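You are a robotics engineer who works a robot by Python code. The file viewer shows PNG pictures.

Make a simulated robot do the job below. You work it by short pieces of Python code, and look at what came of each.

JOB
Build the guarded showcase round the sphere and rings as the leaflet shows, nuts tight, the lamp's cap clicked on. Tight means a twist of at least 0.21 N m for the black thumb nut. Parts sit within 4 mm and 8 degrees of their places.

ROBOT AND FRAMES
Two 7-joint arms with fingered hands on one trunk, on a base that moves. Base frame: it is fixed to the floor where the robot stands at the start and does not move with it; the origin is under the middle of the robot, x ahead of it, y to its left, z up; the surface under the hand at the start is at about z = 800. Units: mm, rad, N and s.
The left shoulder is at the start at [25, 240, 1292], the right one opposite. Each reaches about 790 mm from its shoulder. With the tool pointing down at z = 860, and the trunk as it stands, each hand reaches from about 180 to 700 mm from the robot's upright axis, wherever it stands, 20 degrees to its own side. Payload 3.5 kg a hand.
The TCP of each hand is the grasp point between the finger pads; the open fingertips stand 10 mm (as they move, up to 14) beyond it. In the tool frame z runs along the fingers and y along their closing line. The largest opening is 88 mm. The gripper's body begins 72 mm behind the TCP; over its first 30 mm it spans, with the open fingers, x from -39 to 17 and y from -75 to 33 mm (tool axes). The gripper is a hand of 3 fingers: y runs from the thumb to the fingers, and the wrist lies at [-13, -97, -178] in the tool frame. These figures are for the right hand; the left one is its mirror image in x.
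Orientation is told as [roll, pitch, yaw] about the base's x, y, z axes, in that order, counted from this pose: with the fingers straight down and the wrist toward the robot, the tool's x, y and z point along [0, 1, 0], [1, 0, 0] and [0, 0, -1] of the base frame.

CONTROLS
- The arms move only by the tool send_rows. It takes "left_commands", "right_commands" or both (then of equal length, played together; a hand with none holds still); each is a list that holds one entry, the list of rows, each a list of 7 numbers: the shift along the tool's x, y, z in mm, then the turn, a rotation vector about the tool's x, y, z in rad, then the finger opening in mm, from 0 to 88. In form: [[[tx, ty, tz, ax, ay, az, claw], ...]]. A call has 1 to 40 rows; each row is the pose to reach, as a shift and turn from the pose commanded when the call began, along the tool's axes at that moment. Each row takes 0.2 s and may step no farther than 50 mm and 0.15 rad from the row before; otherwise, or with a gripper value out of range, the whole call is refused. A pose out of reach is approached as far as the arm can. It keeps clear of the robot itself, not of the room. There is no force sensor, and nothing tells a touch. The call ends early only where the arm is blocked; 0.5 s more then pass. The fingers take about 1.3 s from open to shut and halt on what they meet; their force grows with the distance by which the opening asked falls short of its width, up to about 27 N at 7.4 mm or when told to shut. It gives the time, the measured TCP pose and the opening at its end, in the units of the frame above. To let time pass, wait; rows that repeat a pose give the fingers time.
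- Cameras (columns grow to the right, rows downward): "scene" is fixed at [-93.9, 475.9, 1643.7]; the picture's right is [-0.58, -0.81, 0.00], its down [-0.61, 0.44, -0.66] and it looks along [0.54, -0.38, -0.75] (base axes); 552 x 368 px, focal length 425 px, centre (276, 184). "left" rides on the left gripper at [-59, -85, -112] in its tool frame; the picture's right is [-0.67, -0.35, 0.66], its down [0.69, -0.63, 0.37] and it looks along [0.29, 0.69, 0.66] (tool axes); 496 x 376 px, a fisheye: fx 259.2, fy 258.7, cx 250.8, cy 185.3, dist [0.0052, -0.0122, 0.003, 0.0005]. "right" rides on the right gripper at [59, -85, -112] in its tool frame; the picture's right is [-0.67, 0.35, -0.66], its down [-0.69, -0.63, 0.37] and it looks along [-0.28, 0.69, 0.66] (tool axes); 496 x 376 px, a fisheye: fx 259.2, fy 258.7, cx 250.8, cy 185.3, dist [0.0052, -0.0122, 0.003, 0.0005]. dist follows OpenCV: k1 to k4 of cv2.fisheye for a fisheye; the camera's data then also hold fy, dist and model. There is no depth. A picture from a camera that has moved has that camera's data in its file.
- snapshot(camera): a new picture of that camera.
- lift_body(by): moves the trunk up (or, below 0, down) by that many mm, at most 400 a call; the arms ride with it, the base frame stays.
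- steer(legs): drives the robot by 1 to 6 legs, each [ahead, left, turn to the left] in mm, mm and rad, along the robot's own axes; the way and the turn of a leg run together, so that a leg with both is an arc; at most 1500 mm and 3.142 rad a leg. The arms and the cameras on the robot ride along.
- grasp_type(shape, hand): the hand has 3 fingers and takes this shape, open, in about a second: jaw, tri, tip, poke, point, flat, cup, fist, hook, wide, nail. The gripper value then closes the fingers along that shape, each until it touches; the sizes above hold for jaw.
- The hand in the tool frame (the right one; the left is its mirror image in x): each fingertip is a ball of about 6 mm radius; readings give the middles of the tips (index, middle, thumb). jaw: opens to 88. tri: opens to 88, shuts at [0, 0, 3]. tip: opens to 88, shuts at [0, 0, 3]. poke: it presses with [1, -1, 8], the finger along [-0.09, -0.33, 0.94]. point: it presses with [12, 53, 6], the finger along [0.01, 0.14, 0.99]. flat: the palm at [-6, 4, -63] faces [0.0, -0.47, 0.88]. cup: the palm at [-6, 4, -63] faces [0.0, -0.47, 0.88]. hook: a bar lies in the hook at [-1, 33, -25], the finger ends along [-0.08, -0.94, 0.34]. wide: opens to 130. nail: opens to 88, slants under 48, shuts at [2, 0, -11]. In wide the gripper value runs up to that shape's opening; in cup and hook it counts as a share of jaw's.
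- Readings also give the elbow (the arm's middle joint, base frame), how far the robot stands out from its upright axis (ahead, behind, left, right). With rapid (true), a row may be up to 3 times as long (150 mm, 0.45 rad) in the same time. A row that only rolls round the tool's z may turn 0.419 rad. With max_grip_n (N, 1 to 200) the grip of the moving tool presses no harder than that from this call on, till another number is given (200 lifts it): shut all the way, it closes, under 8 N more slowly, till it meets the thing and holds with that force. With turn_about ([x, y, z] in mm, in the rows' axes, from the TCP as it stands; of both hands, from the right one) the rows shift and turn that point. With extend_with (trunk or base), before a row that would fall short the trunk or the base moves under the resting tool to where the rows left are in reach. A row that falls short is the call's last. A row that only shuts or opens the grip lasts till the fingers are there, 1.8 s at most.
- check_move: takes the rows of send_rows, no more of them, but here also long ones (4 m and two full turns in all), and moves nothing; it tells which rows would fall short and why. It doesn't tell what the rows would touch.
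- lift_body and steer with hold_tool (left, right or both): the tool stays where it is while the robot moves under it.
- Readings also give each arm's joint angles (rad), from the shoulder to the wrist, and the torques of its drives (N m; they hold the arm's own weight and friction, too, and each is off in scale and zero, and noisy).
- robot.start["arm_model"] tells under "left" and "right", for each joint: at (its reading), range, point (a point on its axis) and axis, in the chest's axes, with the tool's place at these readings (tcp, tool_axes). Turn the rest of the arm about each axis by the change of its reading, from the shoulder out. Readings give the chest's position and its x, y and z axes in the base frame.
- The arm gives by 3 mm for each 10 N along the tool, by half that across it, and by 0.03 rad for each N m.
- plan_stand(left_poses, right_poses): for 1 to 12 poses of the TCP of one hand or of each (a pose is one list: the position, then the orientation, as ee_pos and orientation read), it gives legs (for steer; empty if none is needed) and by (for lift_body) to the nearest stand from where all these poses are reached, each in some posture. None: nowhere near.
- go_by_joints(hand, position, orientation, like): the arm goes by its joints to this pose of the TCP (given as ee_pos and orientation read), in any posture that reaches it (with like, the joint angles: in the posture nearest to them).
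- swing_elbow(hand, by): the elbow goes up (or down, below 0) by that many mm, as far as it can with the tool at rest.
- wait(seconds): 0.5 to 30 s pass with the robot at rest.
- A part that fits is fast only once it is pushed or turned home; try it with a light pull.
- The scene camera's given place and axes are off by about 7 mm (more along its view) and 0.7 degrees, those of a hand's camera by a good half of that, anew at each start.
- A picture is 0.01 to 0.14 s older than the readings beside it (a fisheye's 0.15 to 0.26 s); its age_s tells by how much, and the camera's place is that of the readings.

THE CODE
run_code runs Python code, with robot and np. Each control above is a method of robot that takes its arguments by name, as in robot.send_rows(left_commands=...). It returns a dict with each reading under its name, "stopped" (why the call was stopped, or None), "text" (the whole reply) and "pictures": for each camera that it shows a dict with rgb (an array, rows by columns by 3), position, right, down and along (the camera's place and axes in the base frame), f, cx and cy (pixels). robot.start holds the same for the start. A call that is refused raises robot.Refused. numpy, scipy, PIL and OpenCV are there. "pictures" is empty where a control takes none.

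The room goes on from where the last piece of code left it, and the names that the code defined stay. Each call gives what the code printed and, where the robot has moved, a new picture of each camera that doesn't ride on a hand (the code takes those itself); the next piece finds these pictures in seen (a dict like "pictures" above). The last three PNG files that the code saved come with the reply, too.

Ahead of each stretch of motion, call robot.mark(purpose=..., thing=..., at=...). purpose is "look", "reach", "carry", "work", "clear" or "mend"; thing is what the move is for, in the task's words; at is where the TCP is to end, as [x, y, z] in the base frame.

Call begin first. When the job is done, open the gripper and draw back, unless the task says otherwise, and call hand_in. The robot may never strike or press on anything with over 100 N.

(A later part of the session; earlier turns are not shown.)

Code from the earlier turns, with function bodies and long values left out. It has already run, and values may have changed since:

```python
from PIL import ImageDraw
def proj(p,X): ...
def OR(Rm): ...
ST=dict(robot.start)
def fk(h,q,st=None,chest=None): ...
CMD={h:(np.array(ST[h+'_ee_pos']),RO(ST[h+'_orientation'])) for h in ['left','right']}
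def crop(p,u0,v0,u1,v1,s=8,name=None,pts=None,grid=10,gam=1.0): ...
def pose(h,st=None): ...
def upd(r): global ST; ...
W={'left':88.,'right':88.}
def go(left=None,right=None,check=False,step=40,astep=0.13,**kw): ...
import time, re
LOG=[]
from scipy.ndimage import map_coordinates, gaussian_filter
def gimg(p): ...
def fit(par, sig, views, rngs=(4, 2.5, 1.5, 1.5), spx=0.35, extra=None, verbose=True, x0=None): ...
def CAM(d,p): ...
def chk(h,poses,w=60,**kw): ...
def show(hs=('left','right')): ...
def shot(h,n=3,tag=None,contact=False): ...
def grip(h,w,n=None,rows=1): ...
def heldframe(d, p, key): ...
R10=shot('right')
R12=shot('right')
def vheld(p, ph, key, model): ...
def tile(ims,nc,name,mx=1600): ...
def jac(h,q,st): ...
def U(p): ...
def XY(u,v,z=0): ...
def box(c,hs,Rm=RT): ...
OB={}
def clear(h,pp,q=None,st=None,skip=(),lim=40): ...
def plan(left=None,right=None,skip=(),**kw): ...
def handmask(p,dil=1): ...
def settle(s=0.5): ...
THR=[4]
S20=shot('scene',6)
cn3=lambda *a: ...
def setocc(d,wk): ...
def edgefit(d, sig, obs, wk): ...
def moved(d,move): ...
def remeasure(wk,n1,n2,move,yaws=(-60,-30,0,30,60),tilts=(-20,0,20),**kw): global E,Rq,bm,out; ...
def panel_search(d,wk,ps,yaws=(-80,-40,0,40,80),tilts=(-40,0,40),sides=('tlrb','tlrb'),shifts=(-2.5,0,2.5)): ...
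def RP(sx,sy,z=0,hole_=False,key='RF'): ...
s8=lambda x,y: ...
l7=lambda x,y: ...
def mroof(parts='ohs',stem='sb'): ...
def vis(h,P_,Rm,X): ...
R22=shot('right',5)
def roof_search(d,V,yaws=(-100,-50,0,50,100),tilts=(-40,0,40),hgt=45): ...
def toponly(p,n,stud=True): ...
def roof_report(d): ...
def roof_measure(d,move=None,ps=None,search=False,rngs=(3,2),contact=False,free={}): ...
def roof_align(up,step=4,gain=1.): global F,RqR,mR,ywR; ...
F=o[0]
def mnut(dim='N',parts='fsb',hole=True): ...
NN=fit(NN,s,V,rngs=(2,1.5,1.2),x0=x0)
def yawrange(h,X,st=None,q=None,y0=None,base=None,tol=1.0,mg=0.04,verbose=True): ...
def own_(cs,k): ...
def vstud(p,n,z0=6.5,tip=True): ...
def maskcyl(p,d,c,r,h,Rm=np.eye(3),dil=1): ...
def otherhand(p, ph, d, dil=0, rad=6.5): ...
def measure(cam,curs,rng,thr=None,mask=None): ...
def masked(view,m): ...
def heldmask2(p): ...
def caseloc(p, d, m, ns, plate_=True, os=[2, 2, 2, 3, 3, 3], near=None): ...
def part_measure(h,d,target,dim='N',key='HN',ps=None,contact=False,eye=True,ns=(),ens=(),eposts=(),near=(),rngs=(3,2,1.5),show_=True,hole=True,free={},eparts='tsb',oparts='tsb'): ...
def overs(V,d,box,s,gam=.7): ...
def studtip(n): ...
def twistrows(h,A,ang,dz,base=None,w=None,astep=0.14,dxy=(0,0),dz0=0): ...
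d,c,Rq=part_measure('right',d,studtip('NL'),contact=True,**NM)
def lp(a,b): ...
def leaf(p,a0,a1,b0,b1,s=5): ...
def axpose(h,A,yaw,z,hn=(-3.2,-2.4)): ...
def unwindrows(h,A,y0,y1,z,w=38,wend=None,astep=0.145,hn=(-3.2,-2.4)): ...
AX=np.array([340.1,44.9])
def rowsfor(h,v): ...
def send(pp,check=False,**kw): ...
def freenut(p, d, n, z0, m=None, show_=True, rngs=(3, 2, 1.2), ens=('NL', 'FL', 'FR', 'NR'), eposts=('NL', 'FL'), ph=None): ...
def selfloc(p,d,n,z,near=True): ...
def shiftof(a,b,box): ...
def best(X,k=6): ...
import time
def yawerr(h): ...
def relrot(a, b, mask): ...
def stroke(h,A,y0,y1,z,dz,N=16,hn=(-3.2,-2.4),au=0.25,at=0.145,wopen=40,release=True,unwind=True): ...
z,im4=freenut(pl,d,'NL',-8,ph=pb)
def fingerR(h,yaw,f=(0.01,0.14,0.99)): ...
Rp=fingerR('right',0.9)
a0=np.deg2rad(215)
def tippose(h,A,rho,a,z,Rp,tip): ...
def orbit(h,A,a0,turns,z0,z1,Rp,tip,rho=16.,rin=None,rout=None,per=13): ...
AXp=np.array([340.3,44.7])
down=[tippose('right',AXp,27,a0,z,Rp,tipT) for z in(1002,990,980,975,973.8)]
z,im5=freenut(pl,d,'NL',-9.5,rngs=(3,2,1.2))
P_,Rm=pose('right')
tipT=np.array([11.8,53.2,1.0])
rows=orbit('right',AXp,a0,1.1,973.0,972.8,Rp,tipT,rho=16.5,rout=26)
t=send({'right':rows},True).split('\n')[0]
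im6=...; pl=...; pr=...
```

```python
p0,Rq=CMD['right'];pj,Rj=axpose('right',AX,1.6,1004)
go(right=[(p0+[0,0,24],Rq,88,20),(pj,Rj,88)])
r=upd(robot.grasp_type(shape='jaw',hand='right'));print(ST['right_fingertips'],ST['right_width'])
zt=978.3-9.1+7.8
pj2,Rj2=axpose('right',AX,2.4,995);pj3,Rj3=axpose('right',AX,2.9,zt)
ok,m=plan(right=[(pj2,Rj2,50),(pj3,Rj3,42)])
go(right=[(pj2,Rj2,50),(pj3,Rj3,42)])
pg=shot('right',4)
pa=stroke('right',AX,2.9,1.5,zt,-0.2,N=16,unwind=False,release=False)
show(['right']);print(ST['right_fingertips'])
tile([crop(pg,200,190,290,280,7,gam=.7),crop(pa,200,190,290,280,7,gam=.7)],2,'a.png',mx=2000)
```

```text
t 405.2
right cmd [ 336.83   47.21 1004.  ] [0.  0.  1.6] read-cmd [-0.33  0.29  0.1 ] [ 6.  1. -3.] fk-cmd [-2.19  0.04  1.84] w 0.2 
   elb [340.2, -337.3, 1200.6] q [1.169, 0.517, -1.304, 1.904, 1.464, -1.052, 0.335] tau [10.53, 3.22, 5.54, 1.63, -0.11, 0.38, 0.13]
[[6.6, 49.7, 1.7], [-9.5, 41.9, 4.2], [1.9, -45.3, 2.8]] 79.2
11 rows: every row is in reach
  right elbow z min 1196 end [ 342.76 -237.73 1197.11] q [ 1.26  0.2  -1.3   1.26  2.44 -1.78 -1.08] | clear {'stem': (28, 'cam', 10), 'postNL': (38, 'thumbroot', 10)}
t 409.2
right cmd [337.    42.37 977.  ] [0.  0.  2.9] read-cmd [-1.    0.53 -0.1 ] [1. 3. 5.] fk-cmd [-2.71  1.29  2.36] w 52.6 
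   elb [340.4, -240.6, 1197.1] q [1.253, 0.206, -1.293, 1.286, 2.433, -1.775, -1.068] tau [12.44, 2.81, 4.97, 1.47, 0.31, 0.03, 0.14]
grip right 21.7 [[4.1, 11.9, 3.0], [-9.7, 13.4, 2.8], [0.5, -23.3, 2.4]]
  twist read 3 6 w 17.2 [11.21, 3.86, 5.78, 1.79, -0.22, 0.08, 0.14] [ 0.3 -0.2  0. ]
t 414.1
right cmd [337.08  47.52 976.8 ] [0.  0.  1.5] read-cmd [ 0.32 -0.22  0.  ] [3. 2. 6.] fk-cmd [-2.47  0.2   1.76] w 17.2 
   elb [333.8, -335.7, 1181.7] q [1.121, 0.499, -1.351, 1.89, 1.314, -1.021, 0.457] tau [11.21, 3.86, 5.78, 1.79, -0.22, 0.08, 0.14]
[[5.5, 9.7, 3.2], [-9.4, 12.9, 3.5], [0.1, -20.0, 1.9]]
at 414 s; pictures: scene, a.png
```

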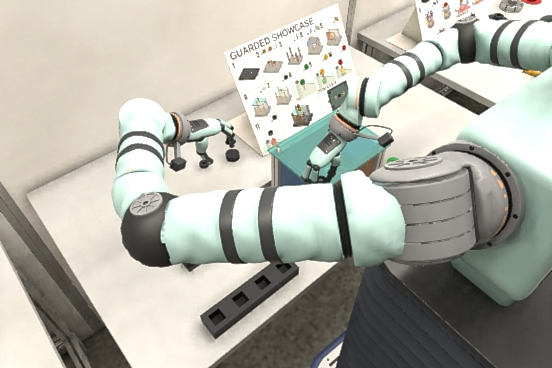

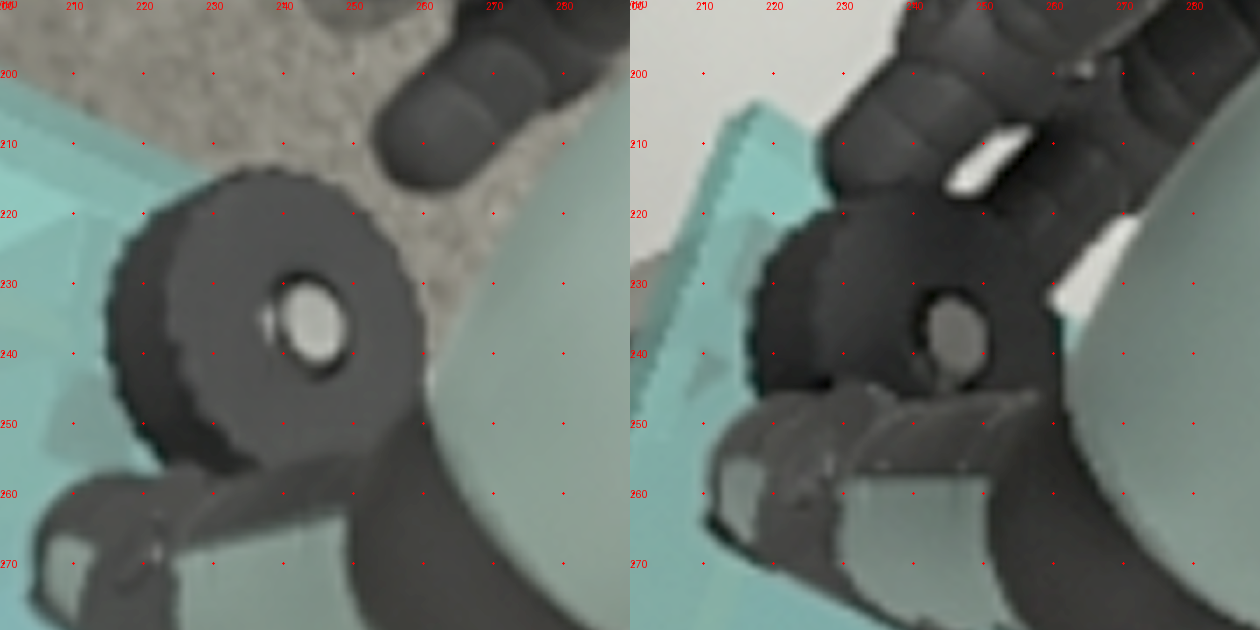

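```python
def finish(h,A,ang,dz,wopen=40,at=0.145):
    rows=twistrows(h,A,ang,dz,astep=at);t=send({h:rows},True).split('\n')[0];assert 'every' in t,t
    send({h:rows+[rows[-1]]},**(dict(rapid=True) if at>0.15 else {}));e1=yawerr(h);w1=ST[h+'_width'];tq=ST[h+'_joint torques'];dp=pose(h)[0]-CMD[h][0];tp=ST[h+'_fingertips']
    time.sleep(.3);pa=shot(h,2,contact=True)
    grip(h,wopen,200);e2=yawerr(h);time.sleep(.3);pb=shot(h,3);handmask(pa);handmask(pb)
    x=relrot(pa,pb,pa['mask']|pb['mask'])
    print('  twist read',round(e1),round(e2),'w',w1,tp,'pos-cmd',np.round(dp,1),'| camera turn on letting go',np.round(x,1),'\n  tau',tq,'->',ST[h+'_joint torques'],'q',ST[h+'_joint angles'])
    return pa,pb
pa,pb=finish('right',AX,-1.4,-0.3)
pl=shot('left',8);z,im7=freenut(pl,d,'NL',-9.5,ph=pb)
tile([im6,im7,crop(pa,200,190,290,280,7,gam=.7),crop(pb,200,190,290,280,7,gam=.7)],2,'a.png',mx=2000)
```

```text
grip right 39.6 [[4.9, 27.3, 2.5], [-9.4, 26.0, 3.8], [-0.1, -27.3, 3.3]]
  twist read 4 4 w 17.4 [[5.3, 10.2, 3.1], [-7.9, 14.6, 3.2], [-3.3, -19.7, 1.8]] pos-cmd [-0.3  0.8  0.1] | camera turn on letting go [-4.   1.5 -4.2 -0.4 -0.2 -0.3] 
  tau [6.63, 0.27, 3.4, 2.88, -0.11, -0.82, 0.02] -> [8.31, -1.14, 4.04, 2.99, -0.36, -0.15, 0.04] q [0.833, 0.119, -1.211, 1.904, 1.058, -2.379, 2.335]
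free nut bottom - tip [-0.   -0.   -9.17]
at 418 s; pictures: scene, a.png
```

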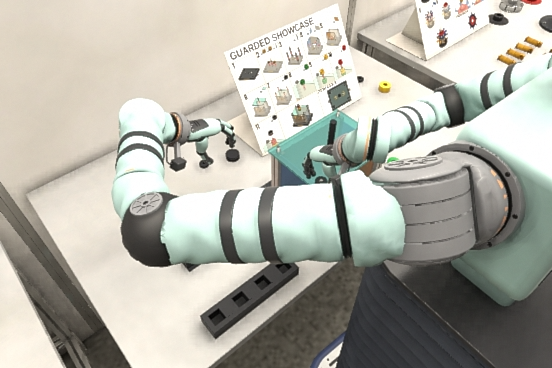

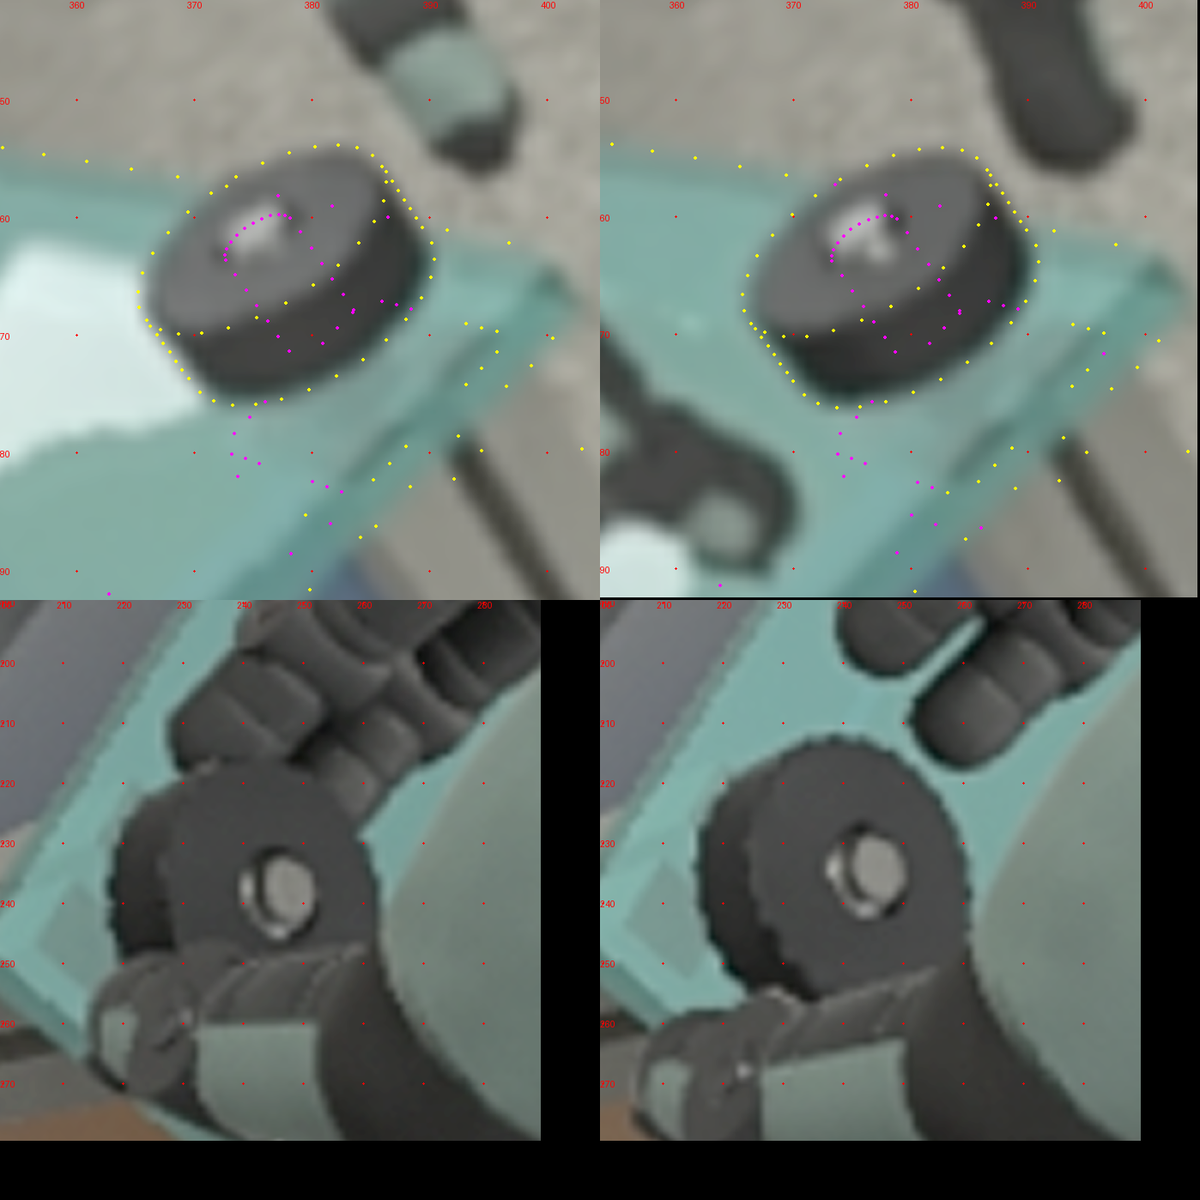

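```python
SIG=np.array([.35,.35,.25,.25,.07,.06,.04])*1.4
def wrench(h,q,dtau,A,sF=12):
    p,Rm,pts,J=jac(h,np.array(q),ST);Jv=J[:3]/1000+np.cross(J[3:].T,(np.array(A)-p)/1000).T;M=np.vstack([Jv,J[3:]]).T
    pri=np.array([sF,sF,sF,.12,.12,2.]);Aq=np.vstack([M/SIG[:,None],np.diag(1/pri)]);b=np.r_[np.array(dtau)/SIG,np.zeros(6)]
    x=np.linalg.lstsq(Aq,b,rcond=None)[0];sd=np.sqrt(np.diag(np.linalg.inv(Aq.T@Aq)));print('  hand pushes with',np.round(x,2),'±',np.round(sd,2));return x
A3=[340,44.5,974]
wrench('right',[0.833,0.119,-1.211,1.904,1.058,-2.379,2.335],np.array([6.63,0.27,3.4,2.88,-0.11,-0.82,0.02])-[8.31,-1.14,4.04,2.99,-0.36,-0.15,0.04],A3)
wrench('right',[1.216,0.211,-1.48,1.918,1.265,-2.154,2.609],np.array([10.0,1.34,5.54,1.38,-0.36,-0.4,0.03])-[9.78,1.31,5.19,1.86,-0.4,-0.25,0.08],A3)
wrench('right',[1.306,0.215,-1.546,1.913,1.288,-2.068,2.642],np.array([9.79,2.07,5.14,1.13,-0.37,-0.1,0.09])-[9.93,2.02,5.23,1.67,-0.39,-0.25,0.1],A3)
wrench('right',[1.243,0.213,-1.499,1.918,1.269,-2.122,2.615],np.array([9.67,1.03,4.66,1.43,-0.14,-0.14,0.07])-[9.87,1.6,5.21,1.86,-0.41,-0.26,0.08],A3)
p,Rm,pts,J=jac('right',np.array(ST['right_joint angles']),ST);print(np.round(J[3:],2));print(np.round(J[:3]))
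r=robot.snapshot(camera='right');print(r['text'][:600])
```

```text
  hand pushes with [-3.22 -6.86  1.33 -0.03 -0.08 -0.28] ± [0.92 1.01 1.05 0.11 0.11 0.11]
  hand pushes with [ 0.39 -0.54  0.61 -0.05  0.05 -0.  ] ± [0.76 0.93 1.1  0.11 0.11 0.1 ]
  hand pushes with [ 0.88  1.07 -1.91 -0.02  0.06  0.03] ± [0.74 0.9  1.11 0.11 0.11 0.1 ]
  hand pushes with [-0.28  0.13 -1.67 -0.06  0.   -0.04] ± [0.75 0.91 1.1  0.11 0.11 0.1 ]
[[ 0.05 -0.68  0.71  0.7  -0.17  0.73  0.6 ]
 [-0.95 -0.25  0.01 -0.1   0.94  0.68  0.06]
 [ 0.3  -0.69 -0.7   0.71  0.31 -0.03 -0.8 ]]
[[ 218.  310.  229. -201. -174. -120.    7.]
 [ 106. -410.   29.  122.   -2.  128.   31.]
 [ 301. -153.  233.  216.  -92.  -48.    8.]]
taken
at 418 s; pictures: none, as the robot has not moved
```

```python
def tauavg(h,n=1):
    t=[ST[h+'_joint torques']]
    for i in range(n-1):settle();t.append(ST[h+'_joint torques'])
    return np.mean(t,0)
def lasttwist(h,A,ang,N=200,wopen=40,at=0.1,z=974,A3=None,closed=False):
    if not closed:grip(h,0,N)
    t0=ST[h+'_joint torques'];tp0=ST[h+'_fingertips']
    rows=twistrows(h,A,ang,0,astep=at);t=send({h:rows},True).split('\n')[0];assert 'every' in t,t
    send({h:rows},max_grip_n=N);e1=yawerr(h);w1=ST[h+'_width'];tq=np.array(ST[h+'_joint torques']);dp=pose(h)[0]-CMD[h][0];tp=ST[h+'_fingertips'];q=ST[h+'_joint angles']
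    time.sleep(.45);pa=shot(h,2,contact=True)
    grip(h,wopen,200);e2=yawerr(h);time.sleep(.3);pb=shot(h,3);handmask(pa);handmask(pb)
    x=relrot(pa,pb,pa['mask']|pb['mask'])
    print('  twist read',round(e1),round(e2),'w',w1,tp,'pos-cmd',np.round(dp,1),'| camera turn on letting go',np.round(x,1),'\n  tau',tq,'->',ST[h+'_joint torques'],'q',q,ST[h+'_joint angles'])
    wrench(h,q,tq-ST[h+'_joint torques'],np.r_[A[:2],z]);return pa,pb
rows=unwindrows('right',AX,0.1,1.3,976.0,w=40,astep=0.2);print(send({'right':rows},True).split('\n')[0])
send({'right':rows},rapid=True);time.sleep(.3);pg=shot('right',4)
pa,pb=lasttwist('right',AX,-0.8)
pl=shot('left',8);z,im8=freenut(pl,d,'NL',-9.5,ph=pb)
tile([im8,crop(pg,200,190,290,280,7,gam=.7),crop(pa,200,190,290,280,7,gam=.7),crop(pb,200,190,290,280,7,gam=.7)],2,'a.png',mx=2000)
```

```text
every row is in reach
grip right 18.7 [[4.5, 11.9, 3.4], [-9.1, 14.4, 3.2], [-0.3, -21.4, 2.9]]
grip right 40.0 [[4.2, 26.5, 4.2], [-8.7, 25.6, 3.8], [0.6, -27.2, 1.7]]
  twist read -5 -1 w 4.0 [[3.4, -3.5, -0.3], [-7.7, 3.0, 0.7], [10.3, 5.9, -5.5]] pos-cmd [-1.2  2.6  0.7] | camera turn on letting go [-2.3  1.4 -4.6 -1.2 -4.2 -1.1] 
  tau [ 5.79  4.02  1.76  1.56  1.15 -1.25 -0.21] -> [8.47, 1.14, 4.66, 2.76, -0.25, -0.05, 0.09] q [0.974, 0.291, -1.309, 1.995, 0.962, -1.89, 1.899] [0.97, 0.295, -1.312, 1.998, 0.962, -1.888, 1.895]
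  hand pushes with [ -3.92 -11.7   -2.56  -0.1   -0.02  -0.14] ± [0.77 0.95 1.06 0.11 0.11 0.1 ]
free nut bottom - tip [ 0.15 -0.05 -9.2 ]
at 426 s; pictures: scene, a.png
```

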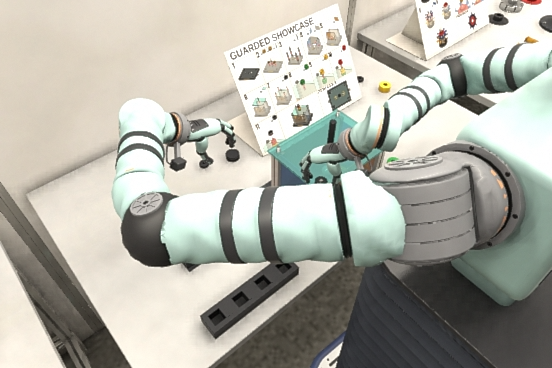

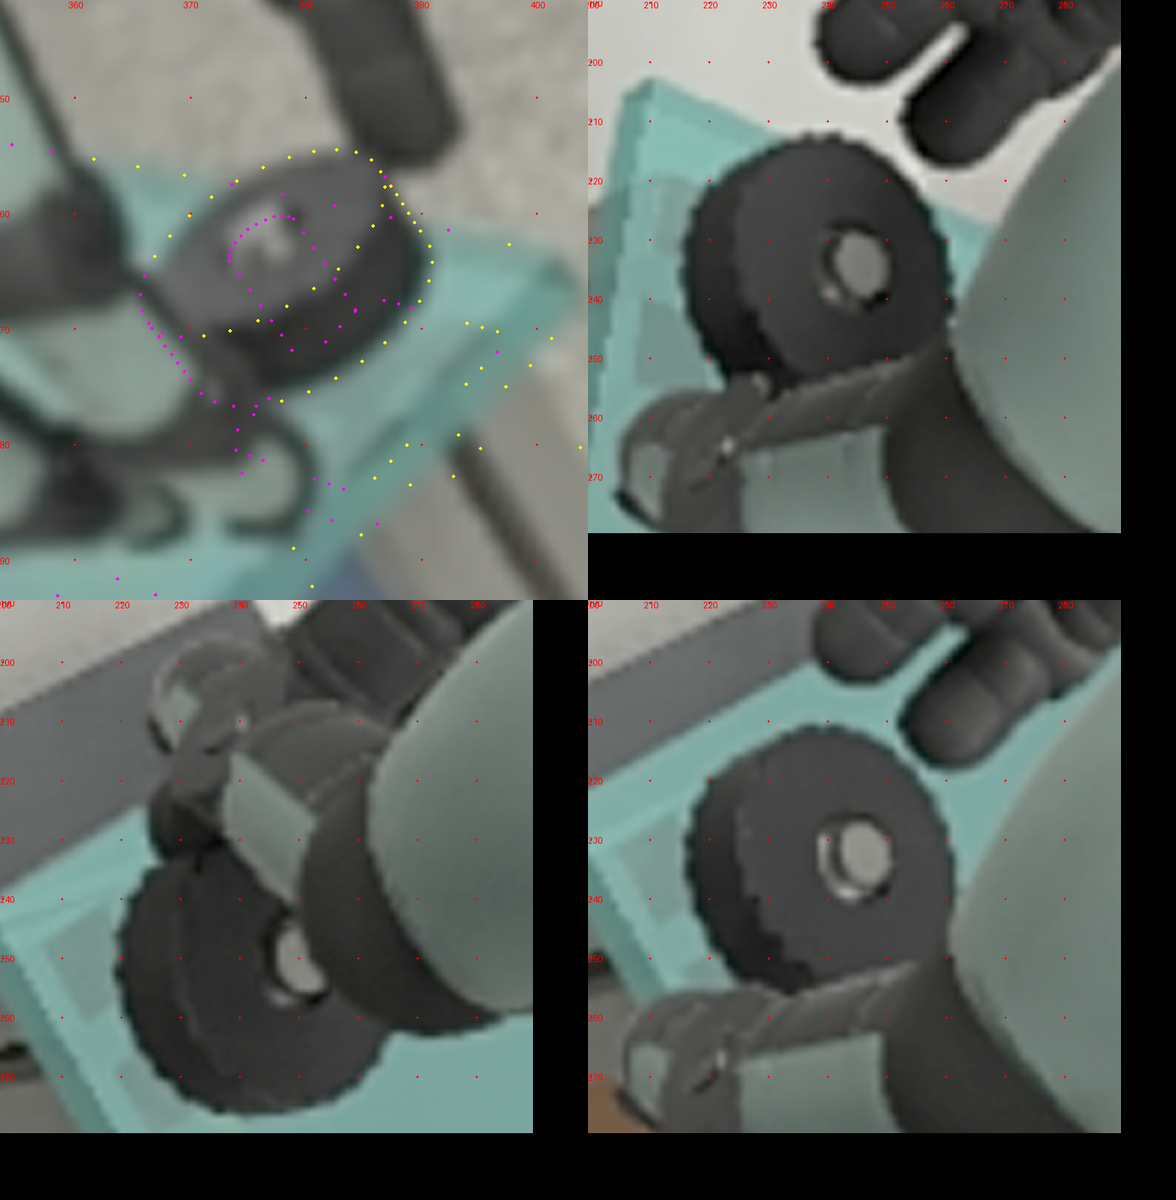

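```python
def knurl(p,d,z=8.0,Ns=None,plot=False,hn=(-3.2,-2.4)):
    # phase of the knurl, in the base frame, of a nut between the open fingers
    d=dict(d);d['o%d'%p['id']]=np.zeros(6);handmask(p,2);m=p['mask'].copy();d['K']=np.array([hn[0]*(1 if p['h']=='right' else -1),hn[1],z]);d['K_a']=np.zeros(2);THR[0]=4
    d=fit(d,dict(K=[3,3,1.5]),[vheld(p,p,'K',mnut(parts='fsb',hole=False))],rngs=(4,2.5,1.5),verbose=False)
    c,Rq=heldframe(d,p,'K');cam=CAM(d,p);e=Rq.T@(cam['position']-c);az=np.arctan2(e[1],e[0]);g=gimg(cam);G=sum(g)/3;out=[]
    for zz,a0,a1 in((d['N_h'],az+1.7,az+2*np.pi-1.7),(0,az-1.25,az+1.25)):
        t=np.arange(a0,a1,0.02);rr=np.arange(-1.6,1.61,.1)+d['N_r'];X=c+np.stack([rr[None]*np.cos(t)[:,None],rr[None]*np.sin(t)[:,None],zz+0*rr[None]*t[:,None]],-1)@Rq.T
        uv=proj(cam,X);I=map_coordinates(G,[uv[...,1],uv[...,0]],order=1);lo=I[:,:4].mean(1);hi=I[:,-4:].mean(1);ok=(hi-lo>25)&~m[np.round(uv[:,-1,1]).astype(int),np.round(uv[:,-1,0]).astype(int)]
        r=(hi[:,None]-I).sum(1)*.1/np.maximum(hi-lo,1);wa=t+np.arctan2(Rq[1,0],Rq[0,0])
        if ok.sum()>25:
            r=r-gaussian_filter(r*ok,7)/np.maximum(gaussian_filter(ok*1.,7),1e-3);out.append(np.c_[wa,np.clip(r,-.4,.4)][ok])
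    o=np.vstack(out);f=lambda N:2*np.mean(o[:,1]*np.exp(1j*N*o[:,0]))
    if Ns is not None:return {N:round(abs(f(N)),3) for N in Ns}
    return f,d['K']
RP=[p for p in LOG[-22:] if p['h']=='right' and p['st']['right_width']>30];print([(p['id'],p['st']['t'],round(OR(p['cmd'][1])[2],2)) for p in RP])
for p in RP[-3:]:print(knurl(p,NN,Ns=range(16,33)))
```

```text
[(281, 377.5, np.float64(0.1)), (284, 388.7, np.float64(0.1)), (293, 409.2, np.float64(2.9)), (296, 418.2, np.float64(0.1)), (298, 420.1, np.float64(1.3)), (300, 426.1, np.float64(0.5))]
{16: np.float64(0.025), 17: np.float64(0.019), 18: np.float64(0.051), 19: np.float64(0.036), 20: np.float64(0.029), 21: np.float64(0.039), 22: np.float64(0.03), 23: np.float64(0.078), 24: np.float64(0.133), 25: np.float64(0.078), 26: np.float64(0.039), 27: np.float64(0.037), 28: np.float64(0.024), 29: np.float64(0.005), 30: np.float64(0.027), 31: np.float64(0.011), 32: np.float64(0.011)}
{16: np.float64(0.018), 17: np.float64(0.055), 18: np.float64(0.048), 19: np.float64(0.046), 20: np.float64(0.056), 21: np.float64(0.028), 22: np.float64(0.034), 23: np.float64(0.092), 24: np.float64(0.141), 25: np.float64(0.042), 26: np.float64(0.056), 27: np.float64(0.028), 28: np.float64(0.012), 29: np.float64(0.042), 30: np.float64(0.052), 31: np.float64(0.008), 32: np.float64(0.016)}
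{16: np.float64(0.024), 17: np.float64(0.04), 18: np.float64(0.056), 19: np.float64(0.025), 20: np.float64(0.022), 21: np.float64(0.026), 22: np.float64(0.075), 23: np.float64(0.102), 24: np.float64(0.141), 25: np.float64(0.066), 26: np.float64(0.061), 27: np.float64(0.034), 28: np.float64(0.016), 29: np.float64(0.027), 30: np.float64(0.043), 31: np.float64(0.02), 32: np.float64(0.019)}
at 426 s; pictures: none, as the robot has not moved
```

```python
def phase(p,d=None,**kw):
    f,K=knurl(p,d or NN,**kw);a=f(24);return round(float(np.degrees(np.angle(a)/24)),1),round(float(abs(a)),2)
for i in (274,276,279,281,284,293,296,298,300):
    p=LOG[i];print(i,p['st']['t'],'yaw',round(OR(p['cmd'][1])[2],2),phase(p))
for a in (4.1,2.8,0.8):print(a,np.degrees(-a)%15)
```

```text
274 345.4 yaw -0.22 (-2.1, 0.12)
276 353.7 yaw -2.08 (-1.8, 0.14)
279 363.4 yaw 0.1 (-6.2, 0.14)
281 377.5 yaw 0.1 (-1.3, 0.13)
284 388.7 yaw 0.1 (2.6, 0.14)
293 409.2 yaw 2.9 (-3.3, 0.13)
296 418.2 yaw 0.1 (4.9, 0.13)
298 420.1 yaw 1.3 (5.4, 0.14)
300 426.1 yaw 0.5 (6.6, 0.14)
4.1 5.087303996362493
2.8 4.571817363369519
0.8 14.163376389534136
at 426 s; pictures: none, as the robot has not moved
```

```python
def wrench(h,q,dtau,A,sF=12,Rm_=None):
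    p,Rm,pts,J=jac(h,np.array(q),ST);Jv=J[:3]/1000+np.cross(J[3:].T,(np.array(A)-p)/1000).T;M=np.vstack([Jv,J[3:]]).T
    B_=np.eye(6);B_[3:,3:]=np.c_[Rm[:,0],Rm[:,1],[0,0,1]]
    pri=np.array([sF,sF,sF,.12,.05,2.]);Aq=np.vstack([M@B_/SIG[:,None],np.diag(1/pri)]);b=np.r_[np.array(dtau)/SIG,np.zeros(6)]
    x=np.linalg.lstsq(Aq,b,rcond=None)[0];sd=np.sqrt(np.diag(np.linalg.inv(Aq.T@Aq)));print('  hand pushes with',np.round(x,2),'±',np.round(sd[[0,5]],2));return x
SIG=np.array([.45,.45,.3,.3,.08,.07,.04])
HN2=(-2.2,-2.4)
rows=unwindrows('right',AX,0.5,1.1,974.8,w=40,astep=0.14,hn=HN2);rows=rows[:-1]+[axpose('right',AX,1.1,974.8,HN2)+(40.,)]
send({'right':rows});grip('right',0,20);print(ST['right_joint torques'],np.round(pose('right')[0]-CMD['right'][0],1))
rec=[]
for k in range(3):
    send({'right':twistrows('right',AX,-0.2,0,astep=0.1)});rec.append((ST['right_joint angles'],ST['right_joint torques']))
    print(k,'yawerr',round(yawerr('right')),'w',ST['right_width'],ST['right_fingertips'],ST['right_joint torques'],np.round(pose('right')[0]-CMD['right'][0],1))
    if ST['right_fingertips'][2][2]<0 or ST['right_width']<13:break
time.sleep(.3);pa=shot('right',2,contact=True)
grip('right',40,200);t0=tauavg('right',2);pb=shot('right',4);handmask(pa);handmask(pb)
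print('spring',np.round(relrot(pa,pb,pa['mask']|pb['mask']),1),'phase',phase(pb),t0)
for q,t in rec:wrench('right',q,np.array(t)-t0,A3)
tile([crop(pa,200,190,290,280,7,gam=.7),crop(pb,200,190,290,280,7,gam=.7)],2,'a.png',mx=2000)
```

```text
grip right 28.4 [[5.2, 16.7, 4.2], [-9.5, 18.3, 3.5], [-0.1, -23.8, 3.8]]
[9.41, 1.78, 4.15, 1.23, -0.19, 0.02, 0.02] [-1.  -1.9  0.6]
0 yawerr 9 w 17.2 [[6.0, 11.6, 2.7], [-9.0, 14.0, 3.7], [-0.5, -18.6, 2.3]] [8.66, 4.06, 4.19, 1.11, -0.41, -0.51, -0.03] [-1.4  0.4  1.2]
1 yawerr 8 w 15.5 [[6.2, 10.9, 3.1], [-8.8, 15.2, 2.1], [-2.8, -18.3, 1.9]] [9.62, 5.45, 5.1, 0.1, -0.63, -1.38, -0.01] [-3.1  0.6  1.2]
2 yawerr 18 w 15.2 [[6.2, 10.9, 3.1], [-9.2, 15.9, 4.5], [-3.0, -19.6, 2.5]] [8.23, 2.87, 4.8, 1.15, -0.34, -0.85, 0.09] [-2.2  0.5  2.3]
grip right 40.0 [[4.4, 25.1, 3.5], [-9.0, 26.0, 3.3], [-0.1, -26.4, 1.8]]
spring [  1.5  -0.4 -33.9   4.4   1.    0.1] phase (5.5, 0.15) [ 8.07  0.41  3.84  1.95 -0.1   0.17  0.05]
  hand pushes with [ 1.94 -4.22  1.44 -0.03  0.03 -0.05] ± [0.56 0.06]
  hand pushes with [ 3.71 -8.06  3.5   0.11  0.02 -0.23] ± [0.61 0.06]
  hand pushes with [ 1.13 -5.86  3.01  0.06  0.   -0.27] ± [0.65 0.06]
at 434 s; pictures: scene, a.png
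```

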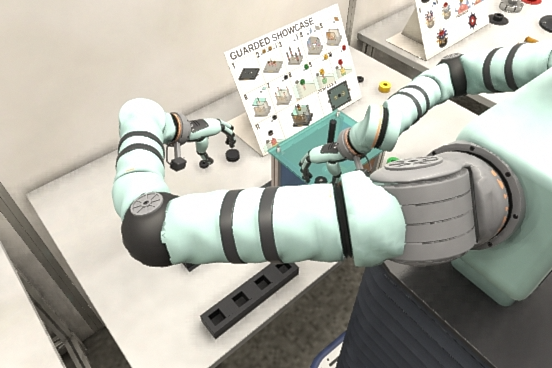

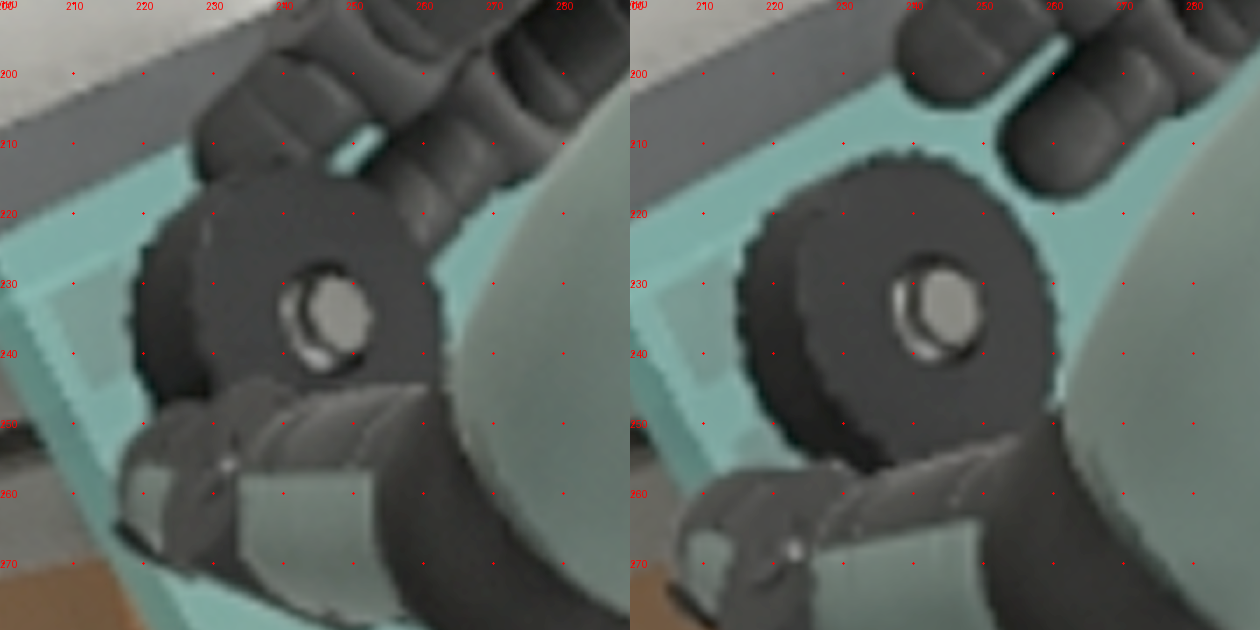

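```python
OB['nutNL']=box(F['TNL']+[0,0,14],[14,14,7])
for x in (650,700,750,800,850,900,950,1000):
    t=chk('right',[([x,-290,860],0.0)]);r=robot.plan_stand(right_poses=[[x,-290,860,0,0,0]])
    print(x,t[:330],'\n     PS:',r.get('legs'),r.get('by'))
print(r['text'][:400])
```

```text
650 every row is in reach 
     PS: [] -200.0
700 right hand would fall short: row 1 (row 1: the arm is stretched; short by 14.0 mm and 0.017 rad; the last pose is in reach with the trunk moved by -100.0 mm; with extend_with the robot looks for a place from which the rows are in reach) 
     PS: [[75.0, 0.0, 0.0]] -100.0
750 right hand would fall short: row 1 (row 1: the arm is stretched; short by 74.0 mm and 0.07 rad; the last pose is in reach with the trunk moved by -200.0 mm; with extend_with the robot looks for a place from which the rows are in reach) 
     PS: [[75.0, 0.0, 0.0]] -200.0
800 right hand would fall short: row 1 (row 1: the arm is stretched; short by 131.0 mm and 0.122 rad; the last pose is in reach with the trunk moved by -300.0 mm; with extend_with the robot looks for a place from which the rows are in reach) 
     PS: [[75.0, 0.0, 0.0]] -300.0
850 right hand would fall short: row 1 (row 1: the arm is stretched; short by 186.0 mm and 0.157 rad; the last pose is in reach with the trunk moved by -300.0 mm; with extend_with the robot looks for a place from which the rows are in reach) 
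     PS: [[75.0, -75.0, 0.0], [0.0, 0.0, 0.524]] -200.0
900 right hand would fall short: row 1 (row 1: the arm is stretched; short by 242.0 mm and 0.175 rad; no clear posture reaches the last pose from here; it does with the base 100.0 mm ahead and 0.0 to the left and the trunk moved by -300.0; with extend_with the robot looks for a place from which the rows are in reach) 
     PS: [[75.0, -75.0, 0.0], [0.0, 0.0, 0.524]] -200.0
950 right hand would fall short: row 1 (row 1: the arm is stretched; short by 295.0 mm and 0.192 rad; no clear posture reaches the last pose from here; it does with the base 200.0 mm ahead and 0.0 to the left and the trunk moved by -300.0; with extend_with the robot looks for a place from which the rows are in reach) 
     PS: [[75.0, -300.0, 0.0], [0.0, 0.0, 1.047]] -200.0
1000 right hand would fall short: row 1 (row 1: the arm is stretched; short by 349.0 mm and 0.227 rad; no clear posture reaches the last pose from here; it does with the base 200.0 mm ahead and 0.0 to the left and the trunk moved by -300.0; with extend_with the robot looks for a place from which the rows are in reach) 
     PS: [[75.0, -300.0, 0.0], [0.0, 0.0, 1.047]] -200.0
legs: [[75.0, -300.0, 0.0], [0.0, 0.0, 1.047]]
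by: -200.0
at 434 s; pictures: scene
```

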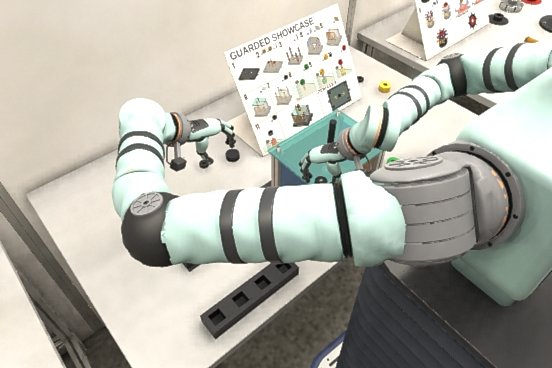

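```python
def lvl(X,o=0.0):
    t=chk('right',[(X,o)])
    if 'every row' in t or 'another posture' in t:return 0
    m=re.search(r'in reach with the trunk moved by (-?[\d.]+)',t)
    return float(m.group(1)) if m else None
sh=fk('right',ST['right_joint angles'])[2][1];print('shoulder',sh,ST['chest position'])
res={}
for z in (700,860,1000):
    for L in (0,-100,-200,-300):
        lo,hi=450,1000
        for it in range(8):
            m=(lo+hi)/2;l=lvl([m,-290,z])
            if l is not None and l>=L:lo=m
            else:hi=m
        res[z,L]=round(lo);
    print(z,[res[z,L] for L in(0,-100,-200,-300)])
```

```text
shoulder [  58.41 -284.64 1298.12] [-7.8, -49.9, 1289.7]
700 [575, 628, 727, 815]
860 [691, 708, 768, 817]
1000 [740, 740, 809, 828]
at 434 s; pictures: scene
```

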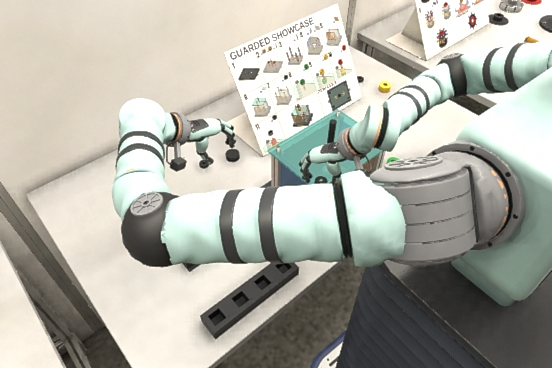

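```python
X=np.array([[894.6,-238.7,806.]]);ids=[]
for p in LOG:
    if p['h']=='right' and U(p['position'])[0]>640:ids.append((p['id'],np.round(U(p['position']))))
print(ids)
tile([crop(R10,0,0,300,260,4,grid=20),crop(R12,0,0,300,260,4,grid=20)],2,'a.png',mx=2400)
tile([crop(R22,60,0,330,140,6,grid=20)],1,'b.png')
```

```text
[(20, array([ 683., -509.,  975.])), (21, array([ 709., -512.,  925.])), (22, array([ 664., -546.,  998.]))]
at 434 s; pictures: b.png
```

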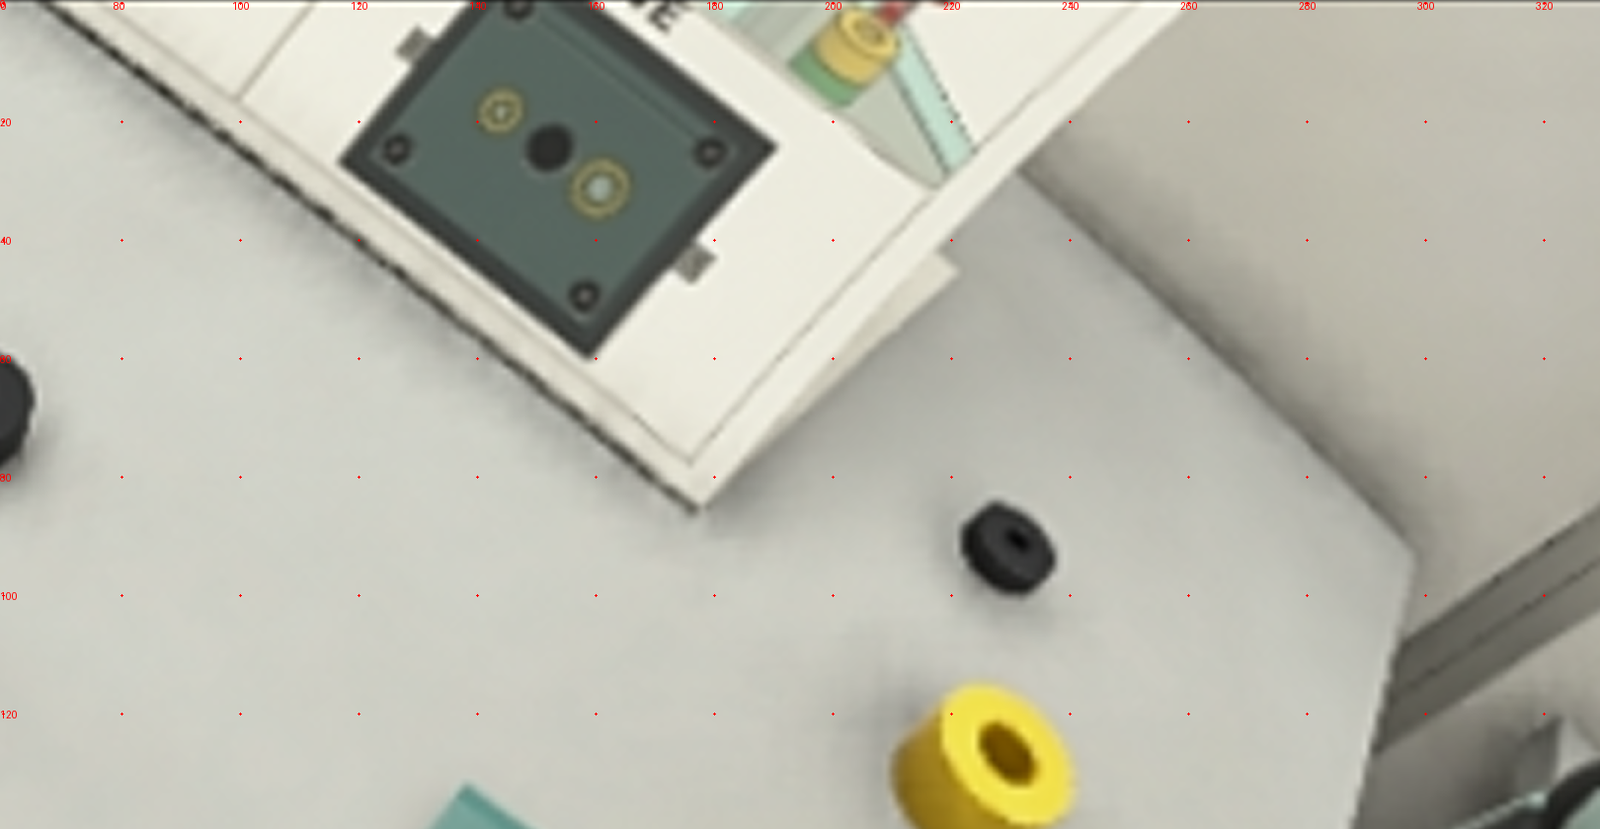

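```python
def wire(p,lines,box_,s,d=None,gam=.8):
    cam=CAM(d or NN,p);im=crop(cam,*box_,s,grid=20,gam=gam);dr=ImageDraw.Draw(im)
    for a,b in lines:
        X=np.array([XY(*(np.array(a)+(np.array(b)-np.array(a))*t)) for t in np.linspace(0,1,40)]);uv=proj(cam,X)
        for u,v in uv:
            x,y=(u-box_[0]+.5)*s,(v-box_[1]+.5)*s;dr.ellipse([x-1,y-1,x+1,y+1],fill=(0,90,255))
    return im
LN=[((618,-470,805),(766,-470,1066)),((618,-470,801),(811,-470,801)),((811,-470,801),(811,-52,801)),((801,-389,803),(740,-389,1000)),((801,-389,803),(650,-389,803)),((920,-680,799.4),(920,0,799.4)),((766,-470,1066),(766,-52,1066))]
tile([wire(R12,LN,(0,0,290,210),5)],1,'a.png');tile([wire(R10,LN,(0,0,290,260),4.5)],1,'b.png')
tile([wire(S20,LN,(200,0,430,170),6)],1,'c.png')
print(U(np.r_[NN['N4'],0]),U(np.r_[NN['N3'],0]),U(np.r_[NN['TY'],0]))
```

```text
[ 868.92 -319.64    0.  ] [ 693.73 -539.84    0.  ] [ 602.23 -564.96    0.  ]
at 434 s; pictures: a.png, b.png, c.png
```

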